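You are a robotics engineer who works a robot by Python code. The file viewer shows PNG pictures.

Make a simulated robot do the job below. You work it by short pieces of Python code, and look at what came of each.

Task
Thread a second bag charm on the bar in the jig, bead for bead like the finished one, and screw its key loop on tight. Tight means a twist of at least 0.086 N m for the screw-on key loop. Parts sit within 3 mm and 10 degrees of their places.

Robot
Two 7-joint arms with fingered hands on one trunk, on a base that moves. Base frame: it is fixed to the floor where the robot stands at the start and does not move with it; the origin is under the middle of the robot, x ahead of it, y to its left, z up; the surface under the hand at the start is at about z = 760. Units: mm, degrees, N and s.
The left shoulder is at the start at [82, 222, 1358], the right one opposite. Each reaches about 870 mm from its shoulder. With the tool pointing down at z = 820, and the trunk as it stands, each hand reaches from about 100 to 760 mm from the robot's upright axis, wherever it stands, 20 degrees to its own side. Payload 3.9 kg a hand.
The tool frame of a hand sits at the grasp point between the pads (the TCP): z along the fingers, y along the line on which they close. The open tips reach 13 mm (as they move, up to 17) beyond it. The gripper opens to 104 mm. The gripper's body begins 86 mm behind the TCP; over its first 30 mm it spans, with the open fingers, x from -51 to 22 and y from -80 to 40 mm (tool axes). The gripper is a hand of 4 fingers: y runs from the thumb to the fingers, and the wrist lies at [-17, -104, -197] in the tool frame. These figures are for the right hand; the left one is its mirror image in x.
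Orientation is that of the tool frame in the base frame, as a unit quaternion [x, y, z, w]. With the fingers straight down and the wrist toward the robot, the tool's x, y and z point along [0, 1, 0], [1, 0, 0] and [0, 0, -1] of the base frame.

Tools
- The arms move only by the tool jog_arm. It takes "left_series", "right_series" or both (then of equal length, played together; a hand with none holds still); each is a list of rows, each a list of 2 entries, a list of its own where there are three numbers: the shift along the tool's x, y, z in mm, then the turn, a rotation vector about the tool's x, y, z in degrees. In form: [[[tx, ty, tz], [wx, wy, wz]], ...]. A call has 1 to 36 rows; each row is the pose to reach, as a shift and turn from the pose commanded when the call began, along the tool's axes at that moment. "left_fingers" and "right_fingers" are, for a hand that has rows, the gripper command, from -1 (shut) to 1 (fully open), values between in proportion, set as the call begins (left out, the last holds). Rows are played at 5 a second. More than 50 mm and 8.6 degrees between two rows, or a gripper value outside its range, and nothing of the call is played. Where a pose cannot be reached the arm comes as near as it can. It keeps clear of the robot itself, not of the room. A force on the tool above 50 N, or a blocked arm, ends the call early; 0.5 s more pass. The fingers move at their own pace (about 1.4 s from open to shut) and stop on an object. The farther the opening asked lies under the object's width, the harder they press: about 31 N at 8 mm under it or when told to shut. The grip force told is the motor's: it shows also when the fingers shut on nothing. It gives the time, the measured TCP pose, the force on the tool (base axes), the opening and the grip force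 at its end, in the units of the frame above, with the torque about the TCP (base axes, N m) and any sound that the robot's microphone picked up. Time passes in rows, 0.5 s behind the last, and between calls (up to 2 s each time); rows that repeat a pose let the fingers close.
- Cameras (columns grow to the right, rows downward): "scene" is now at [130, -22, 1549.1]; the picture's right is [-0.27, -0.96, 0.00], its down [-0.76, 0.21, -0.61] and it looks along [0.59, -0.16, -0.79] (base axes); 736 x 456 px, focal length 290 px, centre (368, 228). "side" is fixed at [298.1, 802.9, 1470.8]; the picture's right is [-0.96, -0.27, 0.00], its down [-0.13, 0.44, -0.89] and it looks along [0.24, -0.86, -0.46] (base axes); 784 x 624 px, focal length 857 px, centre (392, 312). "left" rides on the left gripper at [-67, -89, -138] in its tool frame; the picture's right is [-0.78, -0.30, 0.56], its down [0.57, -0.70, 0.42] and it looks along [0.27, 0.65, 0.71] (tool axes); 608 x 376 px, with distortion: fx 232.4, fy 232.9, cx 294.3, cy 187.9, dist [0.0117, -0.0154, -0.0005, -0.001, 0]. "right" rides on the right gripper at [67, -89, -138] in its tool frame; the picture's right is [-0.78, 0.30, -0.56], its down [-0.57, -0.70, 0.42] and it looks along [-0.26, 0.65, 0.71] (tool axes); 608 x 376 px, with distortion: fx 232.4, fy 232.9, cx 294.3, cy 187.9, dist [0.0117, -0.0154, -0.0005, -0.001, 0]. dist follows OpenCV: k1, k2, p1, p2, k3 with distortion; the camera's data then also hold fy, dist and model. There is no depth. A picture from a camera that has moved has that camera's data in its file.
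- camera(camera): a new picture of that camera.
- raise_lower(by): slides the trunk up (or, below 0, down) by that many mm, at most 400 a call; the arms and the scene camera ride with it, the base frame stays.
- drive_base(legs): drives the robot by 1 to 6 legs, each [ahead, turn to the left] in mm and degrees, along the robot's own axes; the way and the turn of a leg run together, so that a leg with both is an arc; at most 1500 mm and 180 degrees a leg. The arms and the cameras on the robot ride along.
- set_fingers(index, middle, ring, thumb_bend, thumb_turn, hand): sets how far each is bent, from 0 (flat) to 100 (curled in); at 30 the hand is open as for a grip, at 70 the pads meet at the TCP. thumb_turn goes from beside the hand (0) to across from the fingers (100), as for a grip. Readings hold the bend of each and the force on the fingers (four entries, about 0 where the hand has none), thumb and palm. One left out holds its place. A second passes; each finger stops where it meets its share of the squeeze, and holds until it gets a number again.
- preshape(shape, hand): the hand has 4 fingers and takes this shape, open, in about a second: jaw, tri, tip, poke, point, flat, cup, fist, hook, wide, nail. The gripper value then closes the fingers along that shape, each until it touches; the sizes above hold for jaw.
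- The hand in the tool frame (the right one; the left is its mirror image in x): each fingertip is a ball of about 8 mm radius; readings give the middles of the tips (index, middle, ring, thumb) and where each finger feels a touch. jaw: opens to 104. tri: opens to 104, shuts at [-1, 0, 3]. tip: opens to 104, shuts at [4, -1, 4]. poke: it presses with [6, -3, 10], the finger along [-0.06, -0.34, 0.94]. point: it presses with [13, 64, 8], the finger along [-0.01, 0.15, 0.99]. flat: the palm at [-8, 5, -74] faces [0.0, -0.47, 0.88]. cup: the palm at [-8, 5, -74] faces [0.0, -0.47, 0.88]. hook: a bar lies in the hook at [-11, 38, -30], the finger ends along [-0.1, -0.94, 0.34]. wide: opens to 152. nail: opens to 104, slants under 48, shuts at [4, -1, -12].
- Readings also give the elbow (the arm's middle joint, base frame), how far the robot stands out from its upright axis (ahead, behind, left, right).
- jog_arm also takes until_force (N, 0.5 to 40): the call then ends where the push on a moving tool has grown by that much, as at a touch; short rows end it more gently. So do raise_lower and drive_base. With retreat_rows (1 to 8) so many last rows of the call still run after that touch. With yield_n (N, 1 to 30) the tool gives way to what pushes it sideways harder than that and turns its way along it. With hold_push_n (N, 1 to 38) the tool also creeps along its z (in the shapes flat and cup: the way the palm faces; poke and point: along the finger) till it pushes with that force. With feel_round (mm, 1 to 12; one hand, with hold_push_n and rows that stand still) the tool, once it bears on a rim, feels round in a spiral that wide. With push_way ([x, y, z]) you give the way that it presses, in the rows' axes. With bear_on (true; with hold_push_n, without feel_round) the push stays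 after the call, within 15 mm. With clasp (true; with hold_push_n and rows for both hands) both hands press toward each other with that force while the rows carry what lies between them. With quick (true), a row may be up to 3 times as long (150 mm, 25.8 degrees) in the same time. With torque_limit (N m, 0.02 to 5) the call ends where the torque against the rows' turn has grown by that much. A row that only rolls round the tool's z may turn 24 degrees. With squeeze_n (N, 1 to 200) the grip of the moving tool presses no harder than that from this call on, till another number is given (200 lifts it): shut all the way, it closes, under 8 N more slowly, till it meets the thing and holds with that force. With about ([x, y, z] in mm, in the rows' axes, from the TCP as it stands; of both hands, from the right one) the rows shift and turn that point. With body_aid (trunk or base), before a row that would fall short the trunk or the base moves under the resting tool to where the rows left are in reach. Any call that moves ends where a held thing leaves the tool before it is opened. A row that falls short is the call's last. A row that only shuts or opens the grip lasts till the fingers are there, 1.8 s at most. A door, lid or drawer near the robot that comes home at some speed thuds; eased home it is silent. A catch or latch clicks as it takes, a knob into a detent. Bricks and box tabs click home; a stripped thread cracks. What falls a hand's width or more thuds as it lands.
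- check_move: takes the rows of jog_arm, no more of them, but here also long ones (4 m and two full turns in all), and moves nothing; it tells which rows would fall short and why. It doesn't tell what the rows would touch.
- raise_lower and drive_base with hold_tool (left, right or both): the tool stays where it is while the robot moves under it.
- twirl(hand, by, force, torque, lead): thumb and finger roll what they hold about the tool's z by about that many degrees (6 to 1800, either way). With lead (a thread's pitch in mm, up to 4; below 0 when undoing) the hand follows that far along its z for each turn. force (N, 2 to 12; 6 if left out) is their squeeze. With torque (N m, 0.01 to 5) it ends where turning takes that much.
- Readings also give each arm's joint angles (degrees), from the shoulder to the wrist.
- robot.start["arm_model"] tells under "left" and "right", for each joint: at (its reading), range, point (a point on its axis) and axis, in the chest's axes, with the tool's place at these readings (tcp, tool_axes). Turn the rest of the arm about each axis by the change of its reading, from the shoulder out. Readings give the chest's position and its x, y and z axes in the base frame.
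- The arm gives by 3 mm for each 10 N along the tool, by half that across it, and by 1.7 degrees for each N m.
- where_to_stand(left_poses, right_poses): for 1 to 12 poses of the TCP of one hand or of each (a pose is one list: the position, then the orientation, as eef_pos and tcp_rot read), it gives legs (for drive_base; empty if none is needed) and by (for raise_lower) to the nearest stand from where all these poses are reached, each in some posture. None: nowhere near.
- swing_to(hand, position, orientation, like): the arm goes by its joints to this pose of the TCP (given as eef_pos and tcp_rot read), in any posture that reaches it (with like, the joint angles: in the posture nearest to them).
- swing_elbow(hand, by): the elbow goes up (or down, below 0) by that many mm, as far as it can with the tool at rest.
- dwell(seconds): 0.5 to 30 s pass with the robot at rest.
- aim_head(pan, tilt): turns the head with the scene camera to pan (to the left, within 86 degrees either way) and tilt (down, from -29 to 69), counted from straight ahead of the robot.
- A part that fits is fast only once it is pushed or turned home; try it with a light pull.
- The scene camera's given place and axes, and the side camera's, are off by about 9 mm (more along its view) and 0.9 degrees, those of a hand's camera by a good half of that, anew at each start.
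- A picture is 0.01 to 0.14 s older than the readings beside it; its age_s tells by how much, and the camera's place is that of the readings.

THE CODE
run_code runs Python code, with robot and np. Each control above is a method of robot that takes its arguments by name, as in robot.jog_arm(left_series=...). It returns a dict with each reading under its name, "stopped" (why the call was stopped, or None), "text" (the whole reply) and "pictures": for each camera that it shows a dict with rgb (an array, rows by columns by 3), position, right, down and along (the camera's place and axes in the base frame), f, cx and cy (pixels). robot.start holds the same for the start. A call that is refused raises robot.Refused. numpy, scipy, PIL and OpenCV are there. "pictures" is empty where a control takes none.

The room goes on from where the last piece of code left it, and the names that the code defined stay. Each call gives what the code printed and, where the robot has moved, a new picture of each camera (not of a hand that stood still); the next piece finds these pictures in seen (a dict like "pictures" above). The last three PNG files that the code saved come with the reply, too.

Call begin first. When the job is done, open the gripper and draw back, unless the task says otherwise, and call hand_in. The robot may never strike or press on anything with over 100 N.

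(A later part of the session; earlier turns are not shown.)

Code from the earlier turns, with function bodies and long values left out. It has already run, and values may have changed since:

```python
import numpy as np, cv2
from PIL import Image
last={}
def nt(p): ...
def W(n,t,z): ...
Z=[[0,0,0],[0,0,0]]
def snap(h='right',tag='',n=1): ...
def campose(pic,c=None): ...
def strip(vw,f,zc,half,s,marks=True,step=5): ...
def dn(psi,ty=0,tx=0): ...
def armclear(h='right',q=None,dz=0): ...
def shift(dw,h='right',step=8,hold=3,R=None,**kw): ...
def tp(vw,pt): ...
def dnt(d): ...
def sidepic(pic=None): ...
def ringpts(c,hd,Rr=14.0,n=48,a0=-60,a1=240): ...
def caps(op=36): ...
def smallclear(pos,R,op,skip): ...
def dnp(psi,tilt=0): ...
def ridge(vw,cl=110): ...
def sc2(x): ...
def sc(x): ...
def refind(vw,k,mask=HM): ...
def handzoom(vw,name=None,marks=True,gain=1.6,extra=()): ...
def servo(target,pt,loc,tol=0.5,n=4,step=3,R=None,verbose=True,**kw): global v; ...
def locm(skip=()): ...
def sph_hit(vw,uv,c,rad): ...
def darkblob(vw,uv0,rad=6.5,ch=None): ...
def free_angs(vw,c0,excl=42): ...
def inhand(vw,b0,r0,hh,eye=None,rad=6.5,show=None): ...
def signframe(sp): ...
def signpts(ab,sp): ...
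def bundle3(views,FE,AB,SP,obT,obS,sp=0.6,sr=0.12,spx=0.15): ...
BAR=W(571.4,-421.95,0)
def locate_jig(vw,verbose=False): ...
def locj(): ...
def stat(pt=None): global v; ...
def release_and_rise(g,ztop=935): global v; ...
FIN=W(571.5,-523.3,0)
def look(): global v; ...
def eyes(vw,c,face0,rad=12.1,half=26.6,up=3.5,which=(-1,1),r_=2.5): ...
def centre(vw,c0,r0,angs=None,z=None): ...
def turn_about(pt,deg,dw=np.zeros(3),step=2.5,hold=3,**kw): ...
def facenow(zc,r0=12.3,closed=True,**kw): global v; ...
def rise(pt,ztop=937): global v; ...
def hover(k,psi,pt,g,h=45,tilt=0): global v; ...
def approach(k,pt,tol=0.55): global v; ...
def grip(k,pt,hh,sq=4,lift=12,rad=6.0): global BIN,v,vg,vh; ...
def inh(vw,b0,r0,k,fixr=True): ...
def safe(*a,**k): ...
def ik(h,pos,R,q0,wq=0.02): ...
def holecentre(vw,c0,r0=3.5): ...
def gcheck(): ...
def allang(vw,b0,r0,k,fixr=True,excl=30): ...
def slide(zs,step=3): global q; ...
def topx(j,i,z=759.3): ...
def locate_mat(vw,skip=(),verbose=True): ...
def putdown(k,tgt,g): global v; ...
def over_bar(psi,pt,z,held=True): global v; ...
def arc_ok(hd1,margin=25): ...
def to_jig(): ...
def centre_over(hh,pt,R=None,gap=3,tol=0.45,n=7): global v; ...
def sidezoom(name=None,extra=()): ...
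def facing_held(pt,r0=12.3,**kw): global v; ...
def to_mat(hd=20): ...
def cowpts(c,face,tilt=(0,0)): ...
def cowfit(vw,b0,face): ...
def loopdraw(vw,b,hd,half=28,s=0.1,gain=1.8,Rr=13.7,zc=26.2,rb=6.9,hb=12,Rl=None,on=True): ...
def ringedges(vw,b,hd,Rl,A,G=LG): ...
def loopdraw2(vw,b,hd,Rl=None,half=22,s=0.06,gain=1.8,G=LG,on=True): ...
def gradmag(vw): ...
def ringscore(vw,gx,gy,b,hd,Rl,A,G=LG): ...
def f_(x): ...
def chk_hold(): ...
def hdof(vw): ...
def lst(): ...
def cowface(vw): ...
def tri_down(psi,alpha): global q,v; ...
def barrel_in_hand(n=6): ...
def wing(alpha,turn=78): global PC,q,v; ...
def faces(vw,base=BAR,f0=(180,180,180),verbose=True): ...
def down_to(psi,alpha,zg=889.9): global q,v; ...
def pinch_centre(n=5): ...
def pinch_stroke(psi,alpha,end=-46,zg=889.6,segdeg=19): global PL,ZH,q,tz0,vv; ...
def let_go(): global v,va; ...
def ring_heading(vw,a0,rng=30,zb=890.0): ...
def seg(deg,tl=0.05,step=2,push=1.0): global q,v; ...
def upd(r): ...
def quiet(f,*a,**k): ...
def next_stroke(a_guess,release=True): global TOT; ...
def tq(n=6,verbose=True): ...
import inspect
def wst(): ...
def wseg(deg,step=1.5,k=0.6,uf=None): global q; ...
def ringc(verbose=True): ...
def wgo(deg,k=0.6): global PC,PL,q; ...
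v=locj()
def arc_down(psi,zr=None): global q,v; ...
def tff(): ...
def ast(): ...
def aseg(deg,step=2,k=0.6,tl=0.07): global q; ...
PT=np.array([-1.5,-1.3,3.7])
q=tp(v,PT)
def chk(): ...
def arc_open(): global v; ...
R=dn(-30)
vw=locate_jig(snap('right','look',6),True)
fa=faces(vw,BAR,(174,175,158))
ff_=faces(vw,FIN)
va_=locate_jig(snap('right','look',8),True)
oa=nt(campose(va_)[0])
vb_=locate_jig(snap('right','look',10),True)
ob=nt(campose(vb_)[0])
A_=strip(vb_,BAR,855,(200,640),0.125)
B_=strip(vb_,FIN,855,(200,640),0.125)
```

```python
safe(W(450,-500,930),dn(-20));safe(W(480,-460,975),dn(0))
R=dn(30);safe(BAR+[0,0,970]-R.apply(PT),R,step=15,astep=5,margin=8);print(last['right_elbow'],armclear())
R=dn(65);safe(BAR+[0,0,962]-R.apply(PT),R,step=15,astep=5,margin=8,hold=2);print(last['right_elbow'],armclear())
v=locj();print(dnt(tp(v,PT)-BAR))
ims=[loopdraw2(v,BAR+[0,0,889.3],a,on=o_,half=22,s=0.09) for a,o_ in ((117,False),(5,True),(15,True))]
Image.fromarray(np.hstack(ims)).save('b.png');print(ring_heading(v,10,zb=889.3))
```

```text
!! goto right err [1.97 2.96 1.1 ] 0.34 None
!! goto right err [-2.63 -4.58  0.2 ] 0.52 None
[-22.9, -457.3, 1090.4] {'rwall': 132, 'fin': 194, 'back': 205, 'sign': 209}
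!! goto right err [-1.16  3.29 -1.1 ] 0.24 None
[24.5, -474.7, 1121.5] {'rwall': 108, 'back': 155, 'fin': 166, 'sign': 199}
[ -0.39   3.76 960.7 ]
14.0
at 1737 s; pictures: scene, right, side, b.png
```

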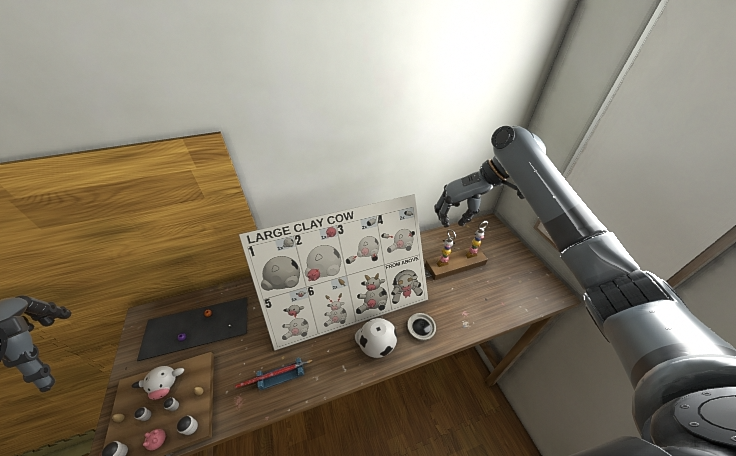

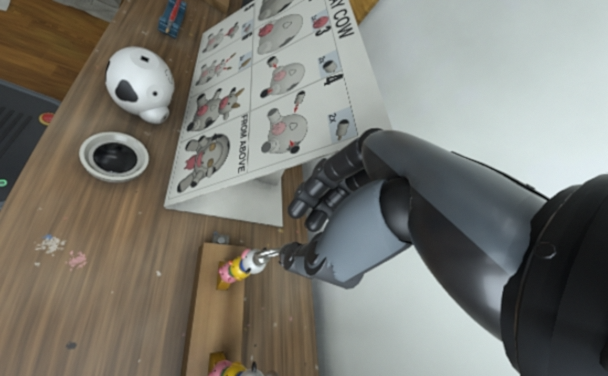

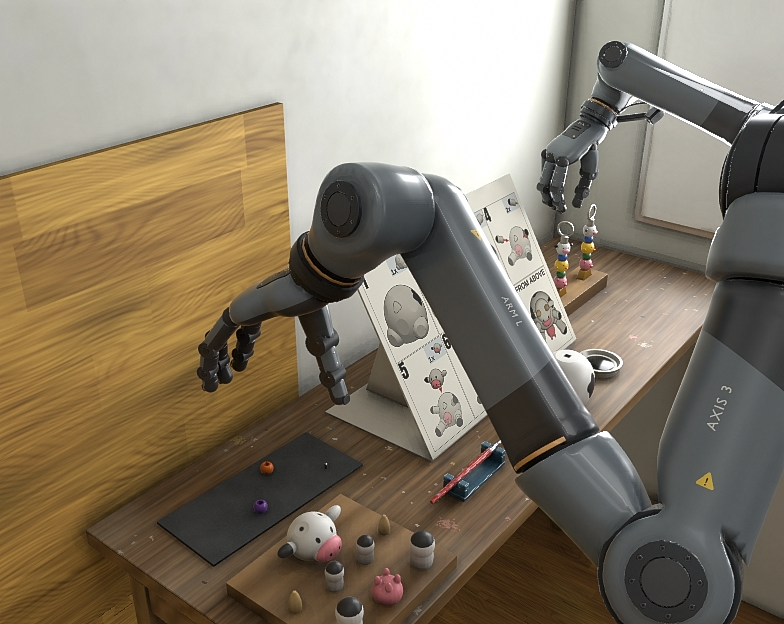

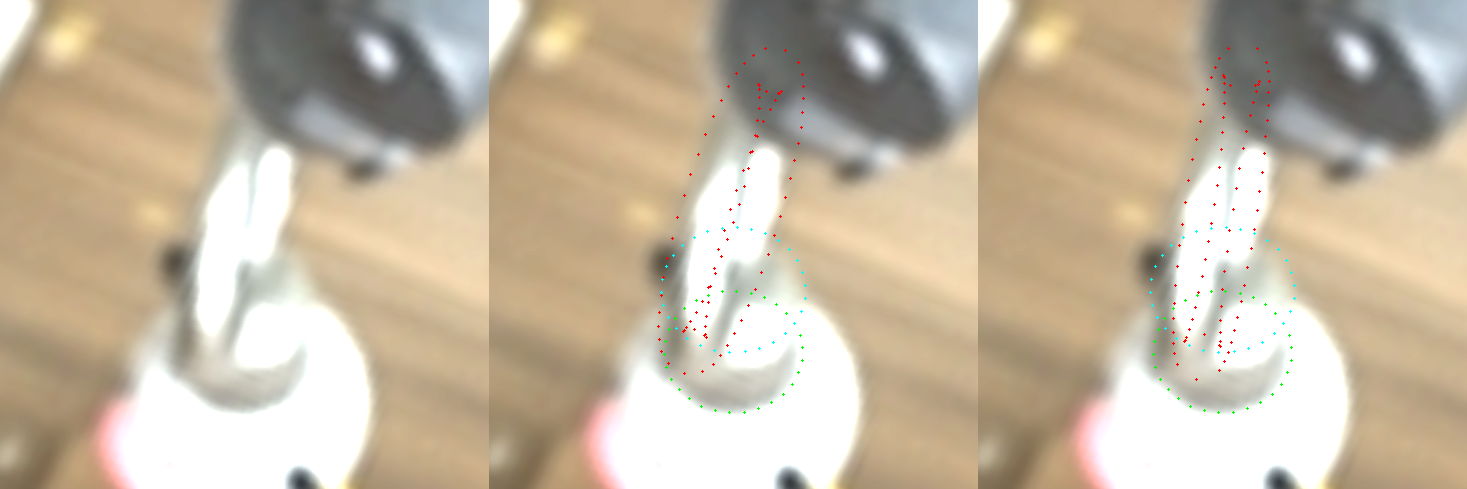

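```python
def arc_down(psi,zr=925.3,zh=950):
    global v,q
    R=dn(psi);safe(BAR+[0,0,zh]-R.apply(PT),R,step=8,astep=4,hold=3,margin=8)
    v=locj();servo(BAR+[0,0,944],PT,locj,tol=0.6,n=1,step=3)
    r=shift(BAR+[0,0,zr+2]-tp(v,PT),step=3,until_force=1.5);v=locj();assert not r['stopped']
    tgt=BAR+[0,0,zr]
    for i in range(6):
        e=tgt-tp(v,PT)
        if np.linalg.norm(e[:2])<0.7 and abs(e[2])<0.6: break
        r=shift(e*(0.9 if i==0 else 0.7),step=2,until_force=1.5);v=locj();print('  err',dnt(tp(v,PT)-tgt),last['right_finger forces']);assert not r['stopped']
    q=tp(v,PT)
arc_down(98);print(hdof(v),armclear(),last['right_joint angles'])
a1=handzoom(v);s1=sidezoom()
r=upd(robot.jog_arm(right_series=[Z]*16,right_fingers=-1,squeeze_n=7));q=ast()
Image.fromarray(np.hstack([a1,handzoom(v)])).save('a.png');Image.fromarray(np.hstack([s1,sidezoom()])).save('c.png')
```

```text
servo err [ 0.91 -0.12 -0.32]
  err [-0.56  0.18  0.49] [0.1, 0.0, 0.0, 0.0, 0.2, 0.0]
98.033507742437 {'back': 98, 'rwall': 104, 'fin': 128, 'sign': 157} [49.3, 40.9, -17.0, 44.9, 81.7, -103.6, -102.1]
off [-0.68  0.38] z 925.86 F [-0.05, 0.14, 0.01] fingers [2.6, 3.2, 0.0, 0.1, 5.7, 0.0] None
   psi 98.1 Tff 0.0197 T [0.01, 0.04, 0.01] tips [[6.4, 6.1, 3.5], [-11.3, 7.6, 4.1], [-0.6, -10.3, 3.2]] 
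   touch [[7.1, -0.1, 4.3], [-11.2, 0.5, 4.9], None, [0.4, -3.9, 3.0]]
at 1747 s; pictures: scene, right, side, a.png, c.png
```

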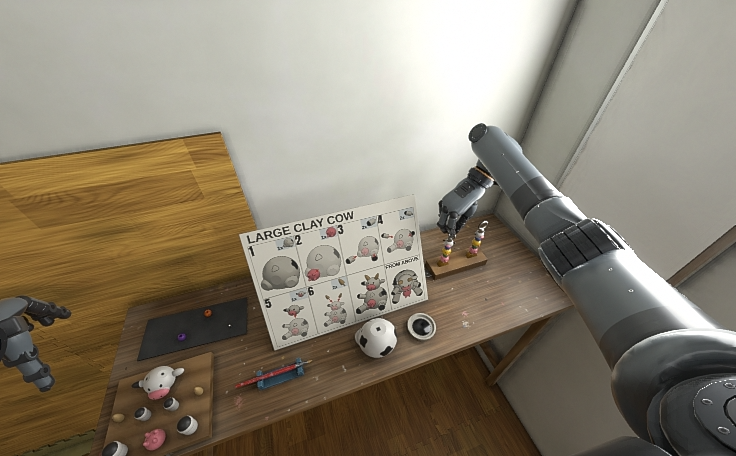

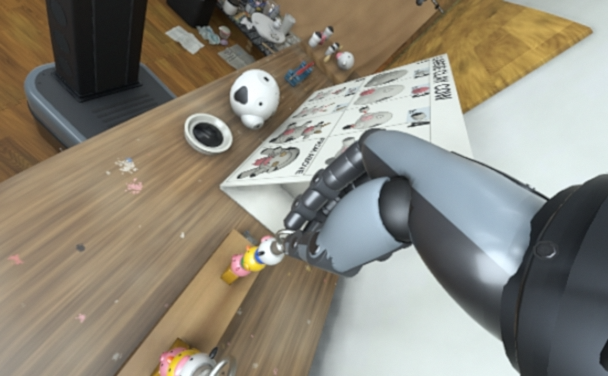

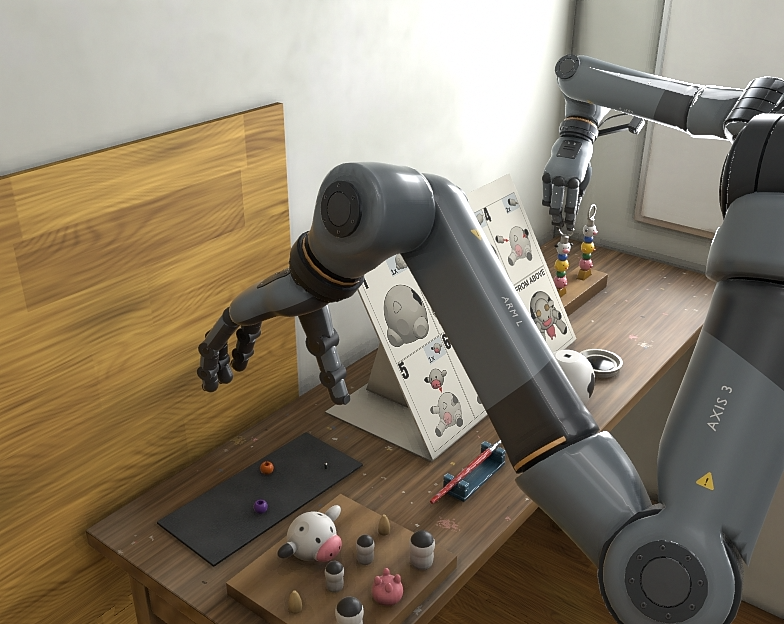

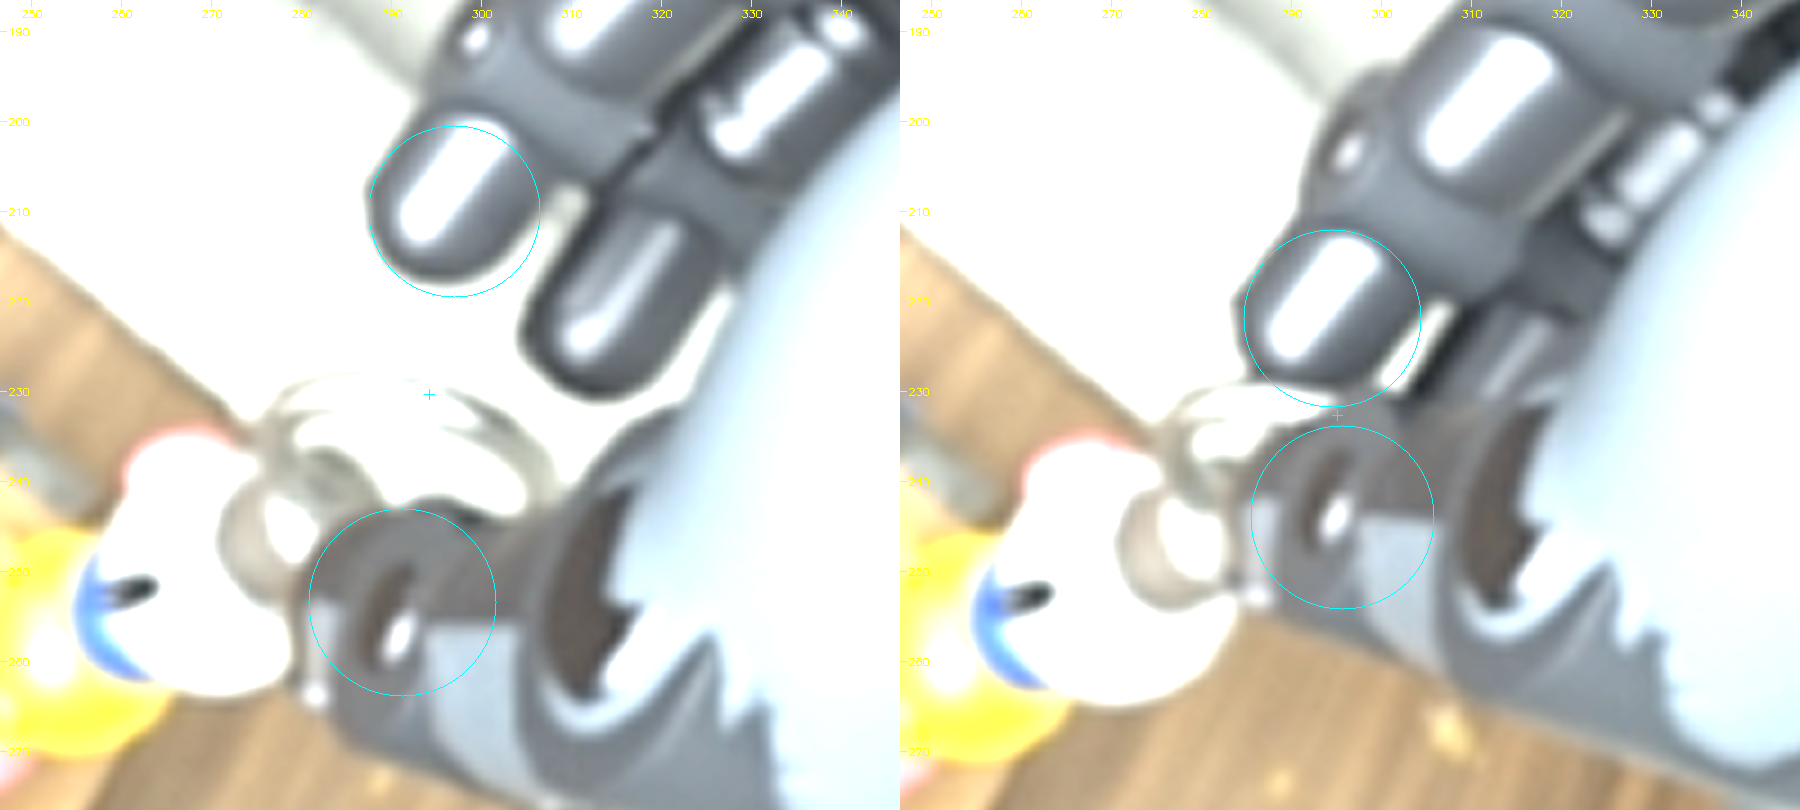

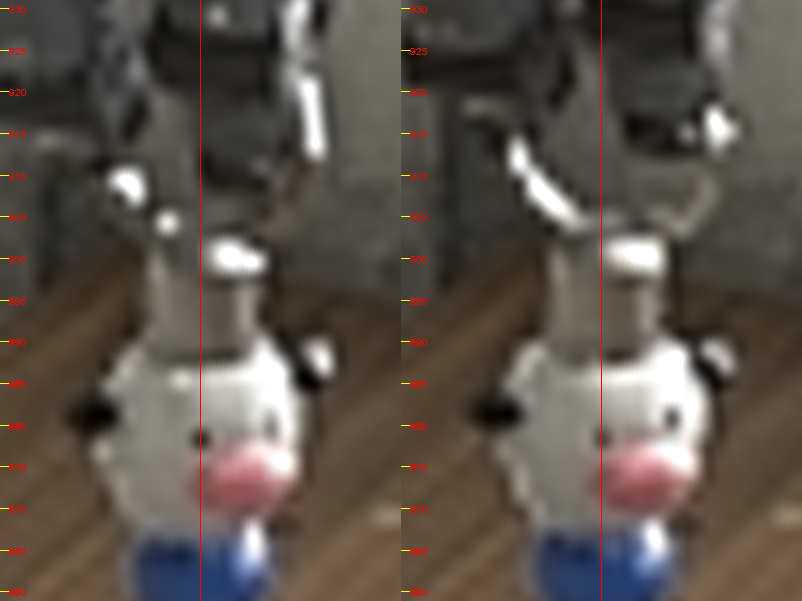

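```python
def ast():
    global v
    v=locj();q=tp(v,PT);ff=last['right_finger forces']
    print('psi',round(hdof(v),1),'off',dnt(q-BAR).round(1),'F',last.get('right_mean force'),'ff',ff[0],ff[1],ff[4],'Tff',tff(),'Tz',last['right_wrist_torque'][2],last['stopped'] or '',last['text'][last['text'].find('head pan'):][30:]);return q
ZH=q[2]+0.3
ims=[]
for d in (-12,)*5:
    r=aseg(d);ims.append(sidezoom()[:,40:360])
    t_=tff()
    if r['stopped'] or t_ is None or t_>0.045 or np.linalg.norm(last['right_mean force'][:2])>2: break
print(last['right_touch'],last['right_fingertips'])
Image.fromarray(np.hstack(ims)).save('c.png');handzoom(v,'a.png',gain=1.1);
```

```text
psi 86.1 off [ -0.4   0.1 925.6] F [-0.06, 0.71, 0.22] ff 2.2 4.0 5.9 Tff 0.0364 Tz 0.02  
psi 74.1 off [ -0.3  -0.6 925.5] F [-0.05, 0.41, 0.34] ff 2.3 4.0 6.1 Tff 0.0294 Tz 0.05  
psi 61.8 off [  0.3  -0.3 925.4] F [-0.08, 0.03, 0.41] ff 2.1 4.1 5.8 Tff 0.0248 Tz 0.05  
psi 49.8 off [  0.4  -0.8 926.1] F [0.4, 0.27, -1.61] ff 1.7 4.1 5.7 Tff 0.0353 Tz 0.05  
psi 37.8 off [  0.3  -0.7 926.3] F [0.01, -0.06, -0.95] ff 1.6 4.1 5.7 Tff 0.0339 Tz 0.05  
[[5.9, 0.0, 5.4], [-10.7, 0.9, 5.3], None, [-0.1, -3.2, 3.2]] [[6.6, 6.6, 4.4], [-11.3, 7.6, 4.1], [-29.7, -4.5, -64.1], [0.2, -10.2, 2.3]]
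at 1757 s; pictures: scene, right, side, c.png, a.png
```

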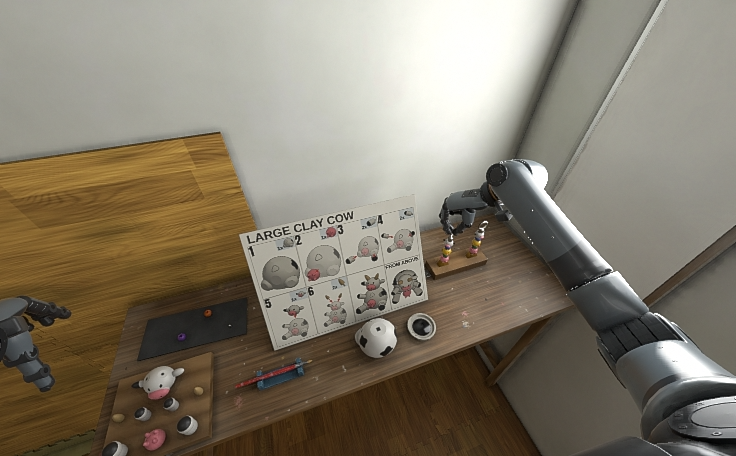

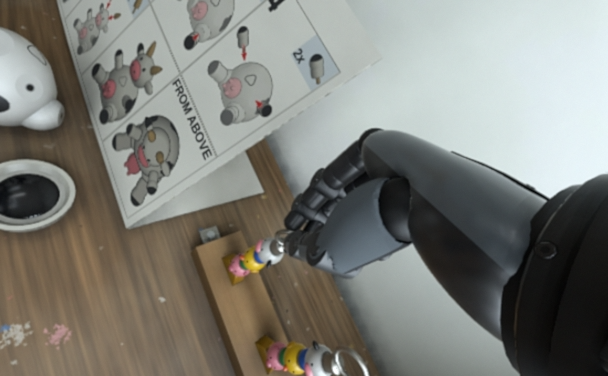

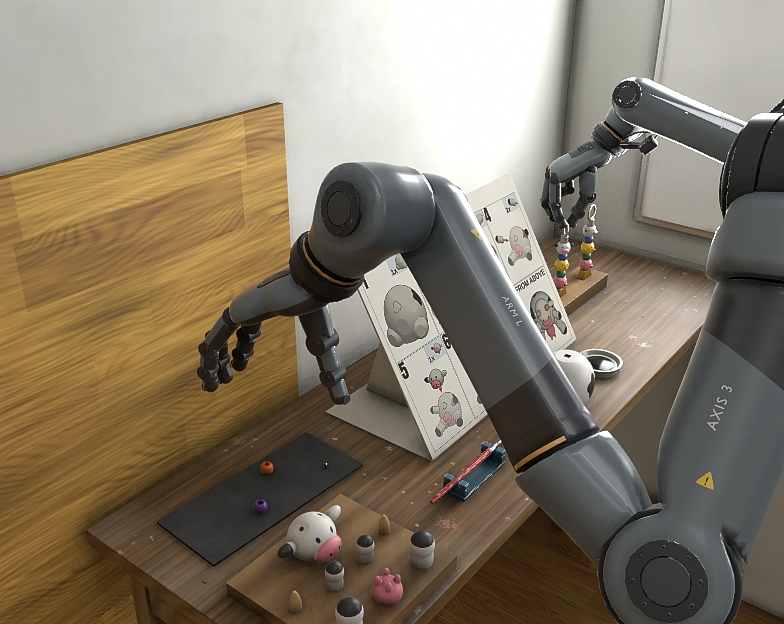

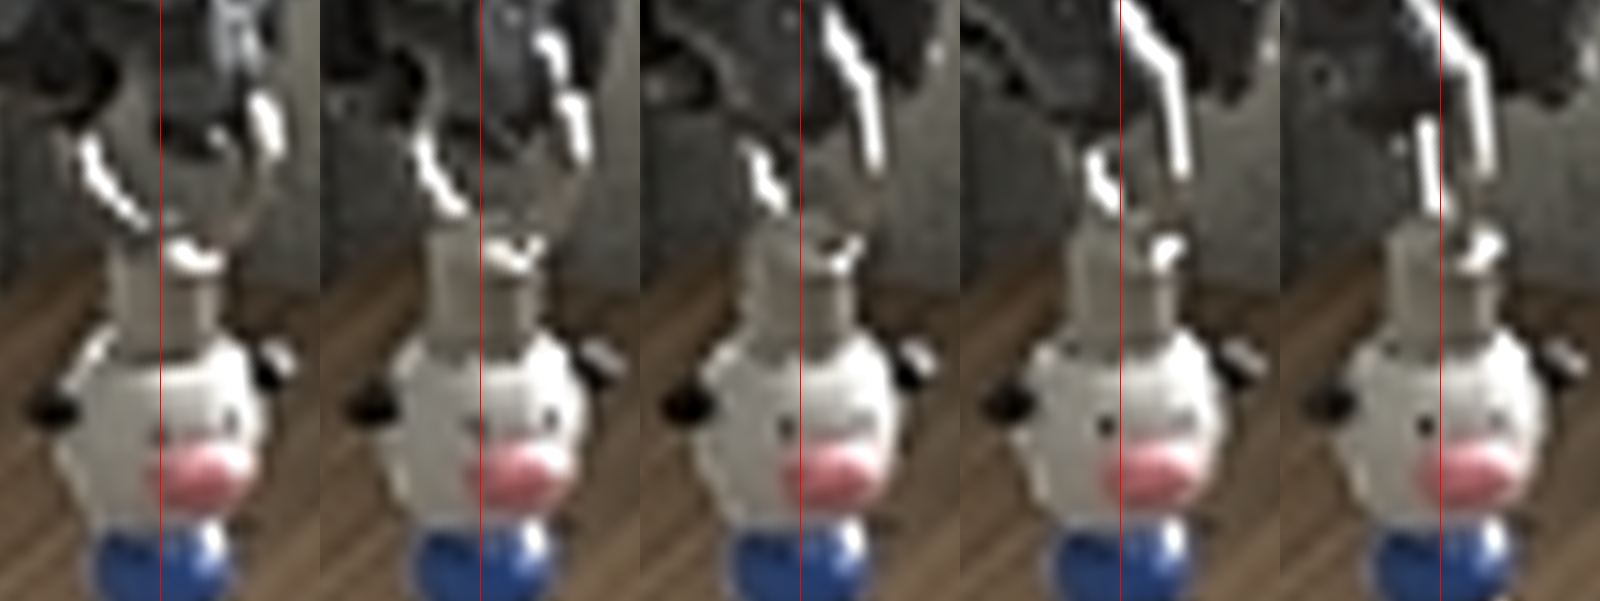

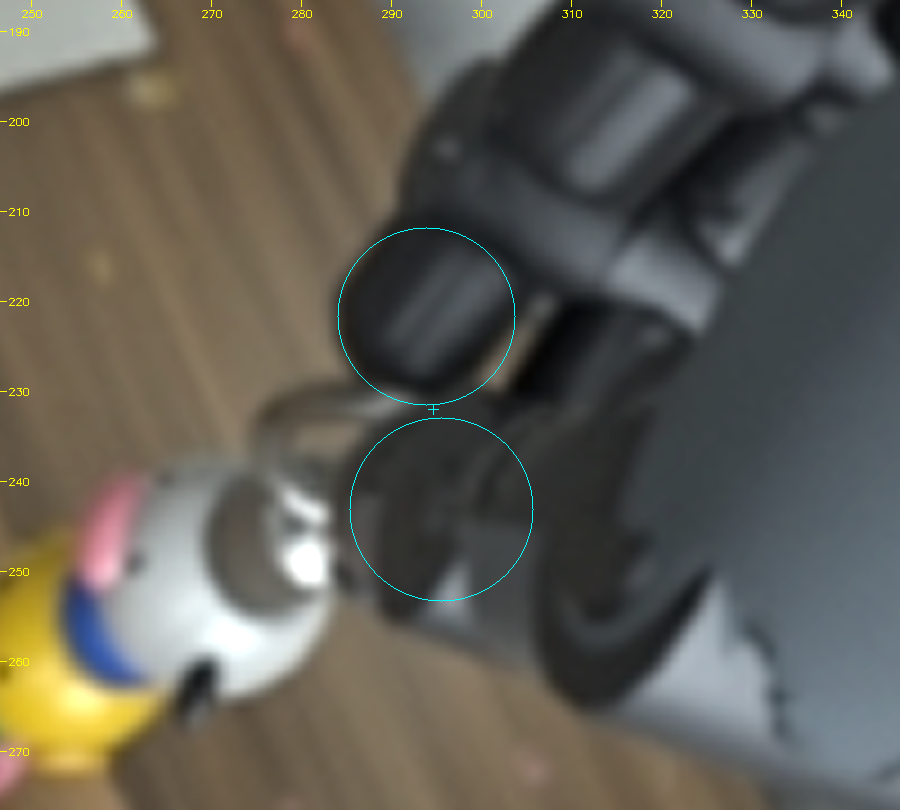

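```python
tq(8)
r=upd(robot.jog_arm(right_series=[Z]*6,right_fingers=-1,squeeze_n=12));q=ast();print(last['right_touch'],last['right_fingertips'])
def tf2():
    ff=last['right_finger forces'];return round((ff[1]*10.8-ff[0]*6.7)/1000,4)
LOG=[]
ZH=q[2]-0.3
ims=[]
for d in (-12,)*5:
    r=aseg(d);ims.append(sidezoom()[:,40:360]);LOG.append((hdof(v),tf2()));print('    tf2',tf2())
    t_=tff()
    if r['stopped'] or t_ is None or tf2()>0.07 or np.linalg.norm(last['right_mean force'][:2])>2: break
tq(8)
Image.fromarray(np.hstack(ims)).save('c.png');handzoom(v,'a.png',gain=1.1);
```

```text
Tz 0.024 +- 0.0064 Txy [ 0.01 -0.01] F [-0.04  0.21 -0.94] ff [2.0, 3.4] 5.6 touch [[6.1, 0.6, 5.4], [-11.1, 0.6, 5.3], None, [-0.3, -2.8, 2.9]]
psi 37.8 off [  0.8   0.4 931.1] F [0.22, 0.25, 2.4] ff 0.0 4.0 7.2 Tff 0.042 Tz 0.01  
[None, [-9.2, -0.5, 9.2], None, [1.3, -1.0, 4.8]] [[6.9, 4.0, 2.8], [-11.1, 4.8, 2.6], [-30.2, -4.7, -61.7], [1.7, -3.6, 1.4]]
psi 25.9 off [  0.3  -0.2 931.4] F [-0.13, 0.82, 6.77] ff 0.0 4.1 5.5 Tff 0.0435 Tz 0.01  
    tf2 0.0443
psi 14.1 off [ -0.    0.1 931.4] F [0.29, 0.68, 8.29] ff 0.0 5.0 6.1 Tff 0.0665 Tz 0.06  
    tf2 0.054
psi 2.0 off [  0.2  -0.4 931.6] F [0.65, 0.2, 7.87] ff 0.0 5.0 6.0 Tff 0.0585 Tz 0.07  
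    tf2 0.054
psi -10.0 off [  0.6   0.8 931.8] F [1.11, 0.45, 7.84] ff 0.1 4.8 6.1 Tff 0.0538 Tz 0.0  
    tf2 0.0512
psi -21.9 off [ -0.6  -0.5 931.8] F [0.76, 0.89, 8.84] ff 0.0 4.7 7.7 Tff 0.0583 Tz 0.05  
    tf2 0.0508
   Tz 0.0251 +- 0.0064 Txy [-0.02  0.02] F [0.82 0.8  9.04] ff [0.0, 4.2] 7.6 touch [None, [-12.2, 2.9, 10.6], None, [0.0, -4.1, 7.4]]
at 1776 s; pictures: scene, right, side, c.png, a.png
```

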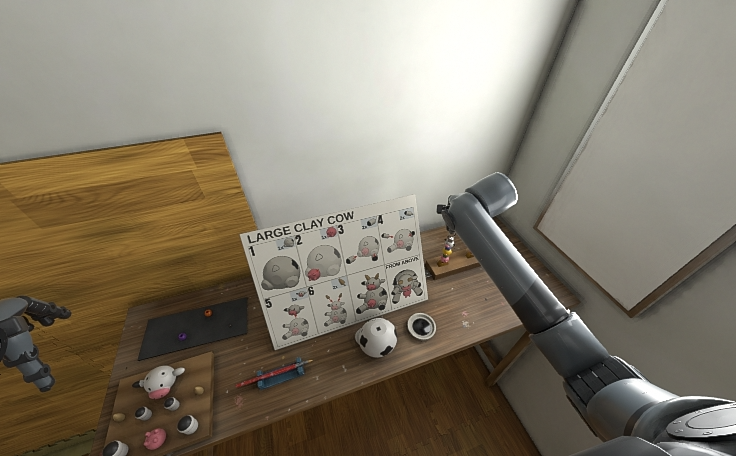

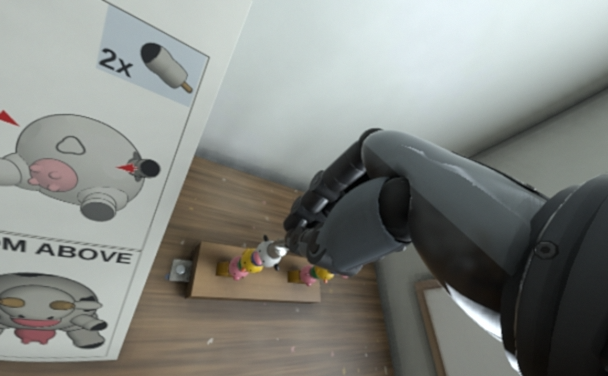

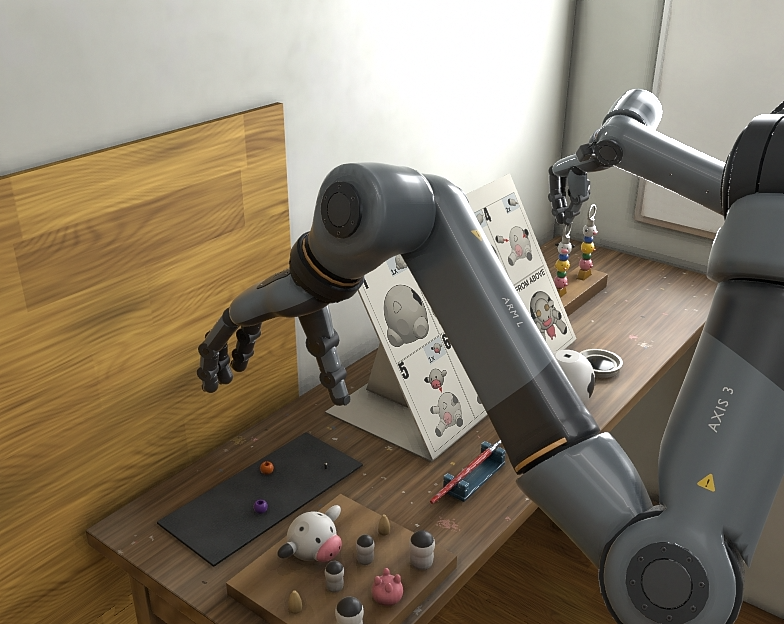

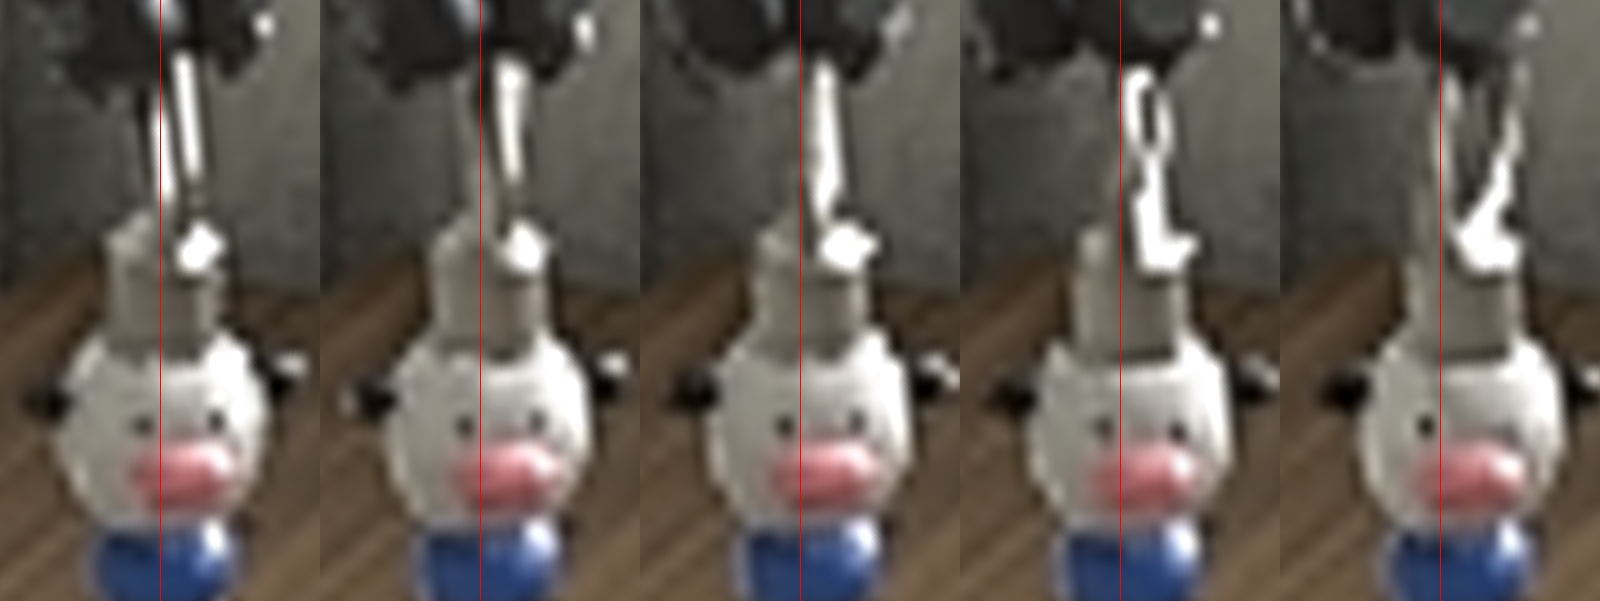

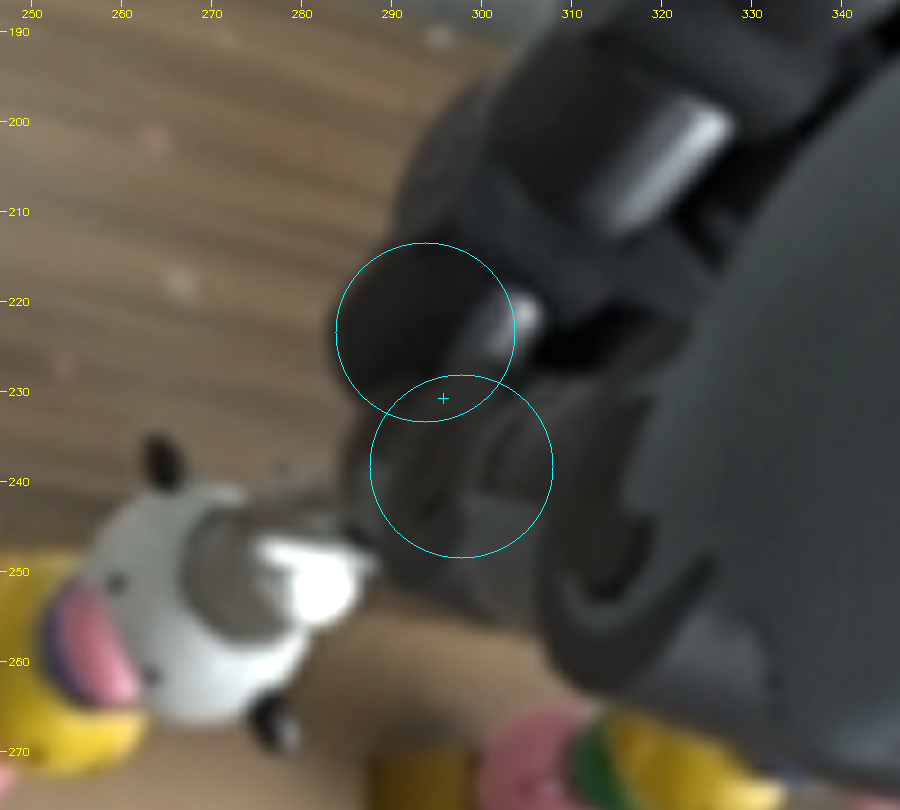

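```python
r=shift(np.array([0,0,2.5]),step=1.5);print(last['right_mean force'])
arc_open();rise(PT,957)
ims=[loopdraw2(v,BAR+[0,0,889.3],a,on=o_,half=22,s=0.09) for a,o_ in ((117,False),(95,True),(105,True))]
Image.fromarray(np.hstack(ims)).save('b.png');print(ring_heading(v,100,zb=889.3))
safe(W(460,-480,965),dn(-30));safe(W(458,-505,875),dn(-40),hold=3)
vw=locate_jig(snap('right','look',8),True);print(nt(campose(vw)[0]))
fa=faces(vw,BAR,(165,150,118));print(fa)
Image.fromarray(np.hstack([strip(vw,BAR,858,(200,580),0.14),strip(vw,FIN,858,(200,580),0.14)])).save('a.png')
```

```text
[0.29, 0.4, 5.13]
open [[7.8, 18.2, 4.0], [-11.8, 17.8, 4.9], [0.1, -19.1, 2.8]] [0.0, 0.0, 0.1, 0.0, 0.0, 0.1]
risen [ -0.9   -0.97 950.82]
114.0
jig 17 0 [ 1.71  0.06 -0.28  0.01 -0.12  0.07] med 0.07187744661378304
[ 429.14 -386.93 1013.5 ]
pig az 166 side off 1.03 [(169.2, 4.2), (167.8, 4.5)]
chick az 166 side off 1.1 [(143.2, 1.7), (144.0, -2.3)]
cow az 166 side off 0.67 [(119.8, 3.9), (117.3, 3.5)]
[168.5, 143.6, 118.55]
at 1785 s; pictures: scene, right, side, b.png, a.png
```

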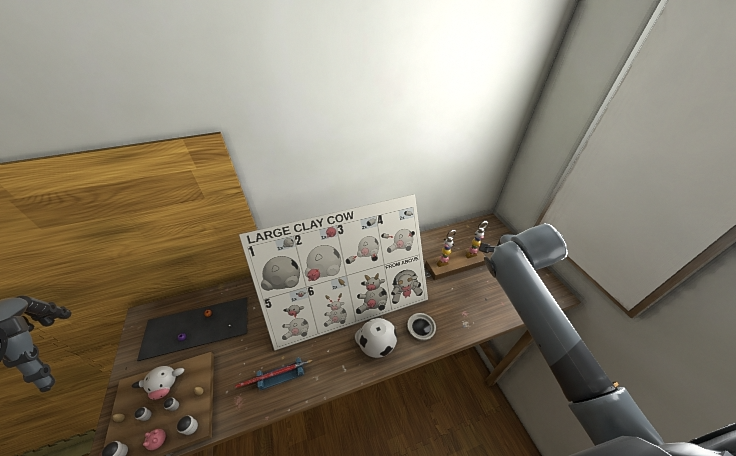

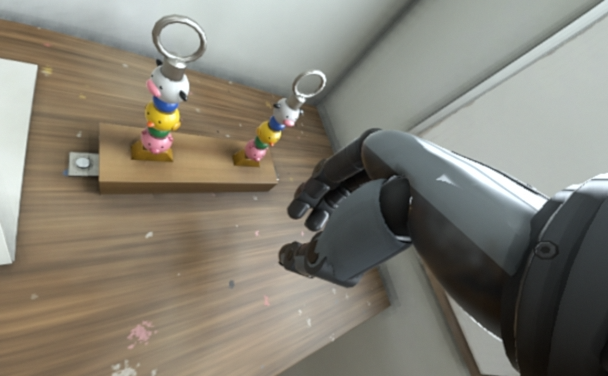

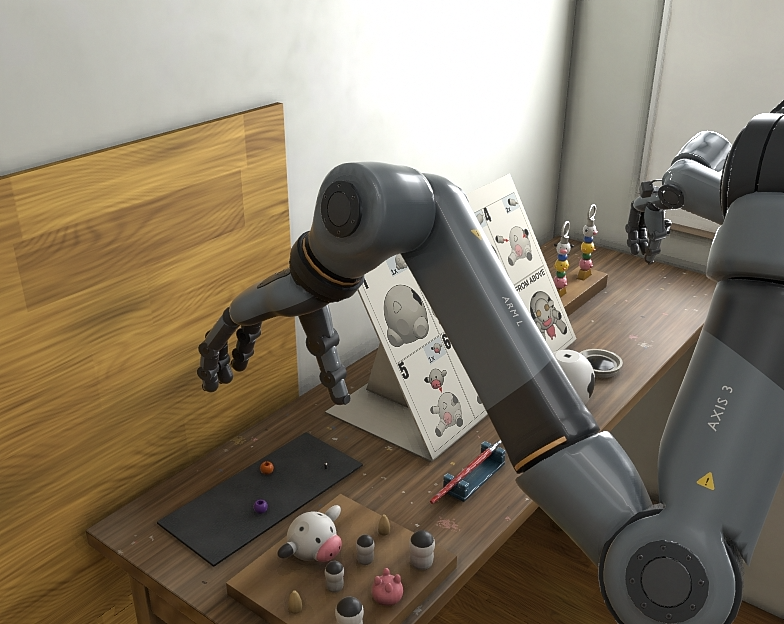

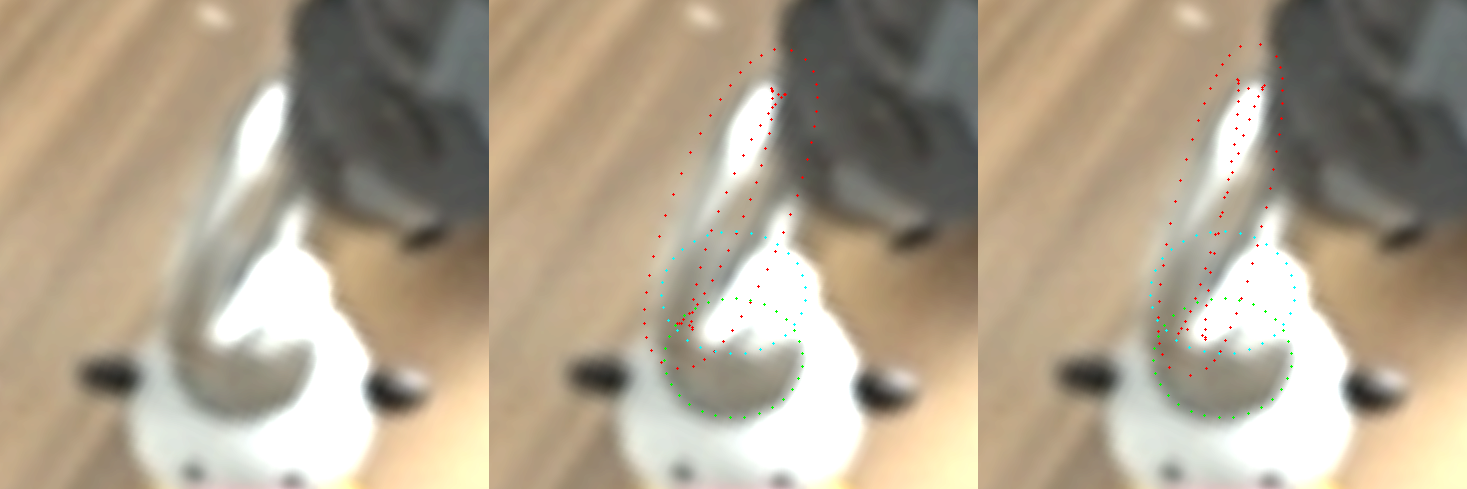

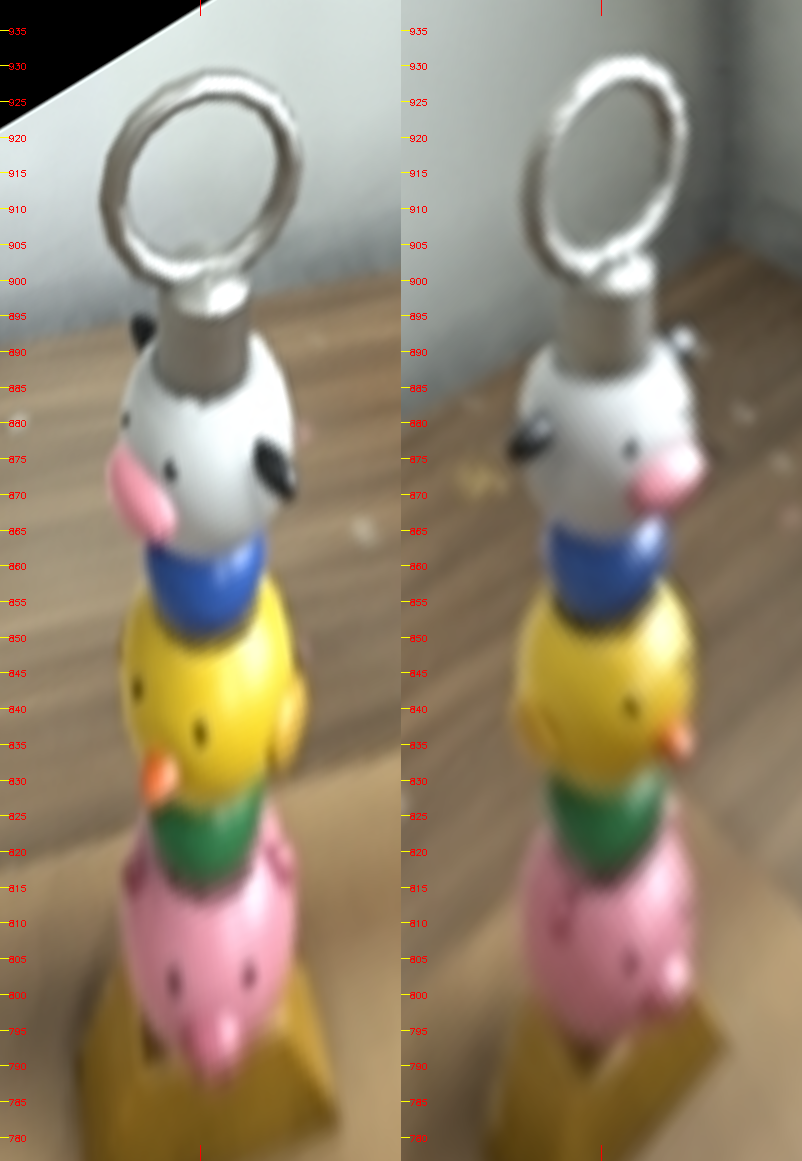

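```python
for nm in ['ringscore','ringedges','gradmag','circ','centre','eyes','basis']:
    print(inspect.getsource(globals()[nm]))
MV=[vw]
for (n_,t_,z_,ps) in ((470,-560,880,-40),(480,-560,885,-10),(470,-500,885,-5)):
    safe(W(n_,t_,z_),dn(ps),hold=3)
    x=locate_jig(snap('right','look',8),True);print(nt(campose(x)[0]));MV.append(x)
Image.fromarray(np.vstack([np.hstack([x['rgb'] for x in MV[:2]]),np.hstack([x['rgb'] for x in MV[2:]])])).save('a.png')
```

```text
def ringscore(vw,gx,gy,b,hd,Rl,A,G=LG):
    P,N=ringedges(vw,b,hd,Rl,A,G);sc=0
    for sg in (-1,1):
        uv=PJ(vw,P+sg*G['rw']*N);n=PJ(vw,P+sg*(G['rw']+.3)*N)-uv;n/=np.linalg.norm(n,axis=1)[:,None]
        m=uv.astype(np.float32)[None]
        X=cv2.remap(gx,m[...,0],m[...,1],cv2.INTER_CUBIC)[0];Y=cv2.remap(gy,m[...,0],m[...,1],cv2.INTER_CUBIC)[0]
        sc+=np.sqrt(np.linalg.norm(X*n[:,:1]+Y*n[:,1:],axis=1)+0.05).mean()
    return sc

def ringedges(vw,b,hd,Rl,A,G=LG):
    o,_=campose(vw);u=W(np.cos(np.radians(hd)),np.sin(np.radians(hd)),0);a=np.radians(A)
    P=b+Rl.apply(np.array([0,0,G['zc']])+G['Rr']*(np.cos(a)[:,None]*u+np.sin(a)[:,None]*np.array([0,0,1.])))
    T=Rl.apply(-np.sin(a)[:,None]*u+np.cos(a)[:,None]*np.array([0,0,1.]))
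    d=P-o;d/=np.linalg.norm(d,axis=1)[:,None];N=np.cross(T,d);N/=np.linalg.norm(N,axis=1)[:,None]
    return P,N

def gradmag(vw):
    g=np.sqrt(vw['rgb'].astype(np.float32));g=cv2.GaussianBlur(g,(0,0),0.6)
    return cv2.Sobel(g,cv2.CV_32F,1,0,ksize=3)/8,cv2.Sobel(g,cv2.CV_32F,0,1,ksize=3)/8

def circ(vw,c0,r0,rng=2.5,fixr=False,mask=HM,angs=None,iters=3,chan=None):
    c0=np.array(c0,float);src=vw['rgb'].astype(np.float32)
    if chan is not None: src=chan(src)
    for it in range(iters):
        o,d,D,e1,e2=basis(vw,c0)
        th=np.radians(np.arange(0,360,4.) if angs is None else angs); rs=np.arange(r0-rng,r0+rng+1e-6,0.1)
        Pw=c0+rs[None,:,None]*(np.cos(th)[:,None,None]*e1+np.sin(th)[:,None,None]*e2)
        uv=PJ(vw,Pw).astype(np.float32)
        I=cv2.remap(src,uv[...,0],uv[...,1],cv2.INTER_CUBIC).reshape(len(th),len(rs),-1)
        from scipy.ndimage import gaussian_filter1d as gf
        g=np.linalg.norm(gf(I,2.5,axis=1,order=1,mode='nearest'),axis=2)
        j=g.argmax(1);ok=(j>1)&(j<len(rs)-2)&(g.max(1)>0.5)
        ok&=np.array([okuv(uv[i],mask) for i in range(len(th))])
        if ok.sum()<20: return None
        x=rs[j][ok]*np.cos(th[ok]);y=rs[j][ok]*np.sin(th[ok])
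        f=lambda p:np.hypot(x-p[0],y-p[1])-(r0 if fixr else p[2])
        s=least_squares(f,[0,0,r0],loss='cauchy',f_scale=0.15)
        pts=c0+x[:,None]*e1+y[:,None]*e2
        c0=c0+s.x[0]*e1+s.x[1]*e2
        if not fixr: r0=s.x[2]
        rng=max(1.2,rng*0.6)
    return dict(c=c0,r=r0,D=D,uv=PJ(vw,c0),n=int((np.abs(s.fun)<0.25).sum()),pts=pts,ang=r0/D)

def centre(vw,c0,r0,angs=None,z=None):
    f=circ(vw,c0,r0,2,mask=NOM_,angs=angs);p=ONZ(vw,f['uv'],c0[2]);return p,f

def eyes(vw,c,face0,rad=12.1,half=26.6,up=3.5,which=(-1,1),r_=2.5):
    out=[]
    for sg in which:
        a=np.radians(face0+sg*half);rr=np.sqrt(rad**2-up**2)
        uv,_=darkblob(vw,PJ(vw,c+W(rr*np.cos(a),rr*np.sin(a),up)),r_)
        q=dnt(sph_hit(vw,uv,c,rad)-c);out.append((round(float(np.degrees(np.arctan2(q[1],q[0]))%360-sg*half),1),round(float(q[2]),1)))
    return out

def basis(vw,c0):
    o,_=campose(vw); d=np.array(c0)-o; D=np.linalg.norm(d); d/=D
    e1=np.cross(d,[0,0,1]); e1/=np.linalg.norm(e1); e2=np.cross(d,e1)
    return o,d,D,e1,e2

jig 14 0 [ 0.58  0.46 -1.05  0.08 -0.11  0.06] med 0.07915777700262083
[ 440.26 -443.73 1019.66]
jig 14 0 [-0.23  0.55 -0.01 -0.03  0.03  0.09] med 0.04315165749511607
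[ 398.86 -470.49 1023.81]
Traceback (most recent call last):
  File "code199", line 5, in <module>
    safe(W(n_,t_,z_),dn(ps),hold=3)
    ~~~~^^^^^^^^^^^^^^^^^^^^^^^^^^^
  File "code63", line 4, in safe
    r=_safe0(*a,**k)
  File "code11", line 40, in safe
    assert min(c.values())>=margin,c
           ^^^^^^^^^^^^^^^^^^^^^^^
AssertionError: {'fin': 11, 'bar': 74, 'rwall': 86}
at 1788 s; pictures: scene, right, side
```

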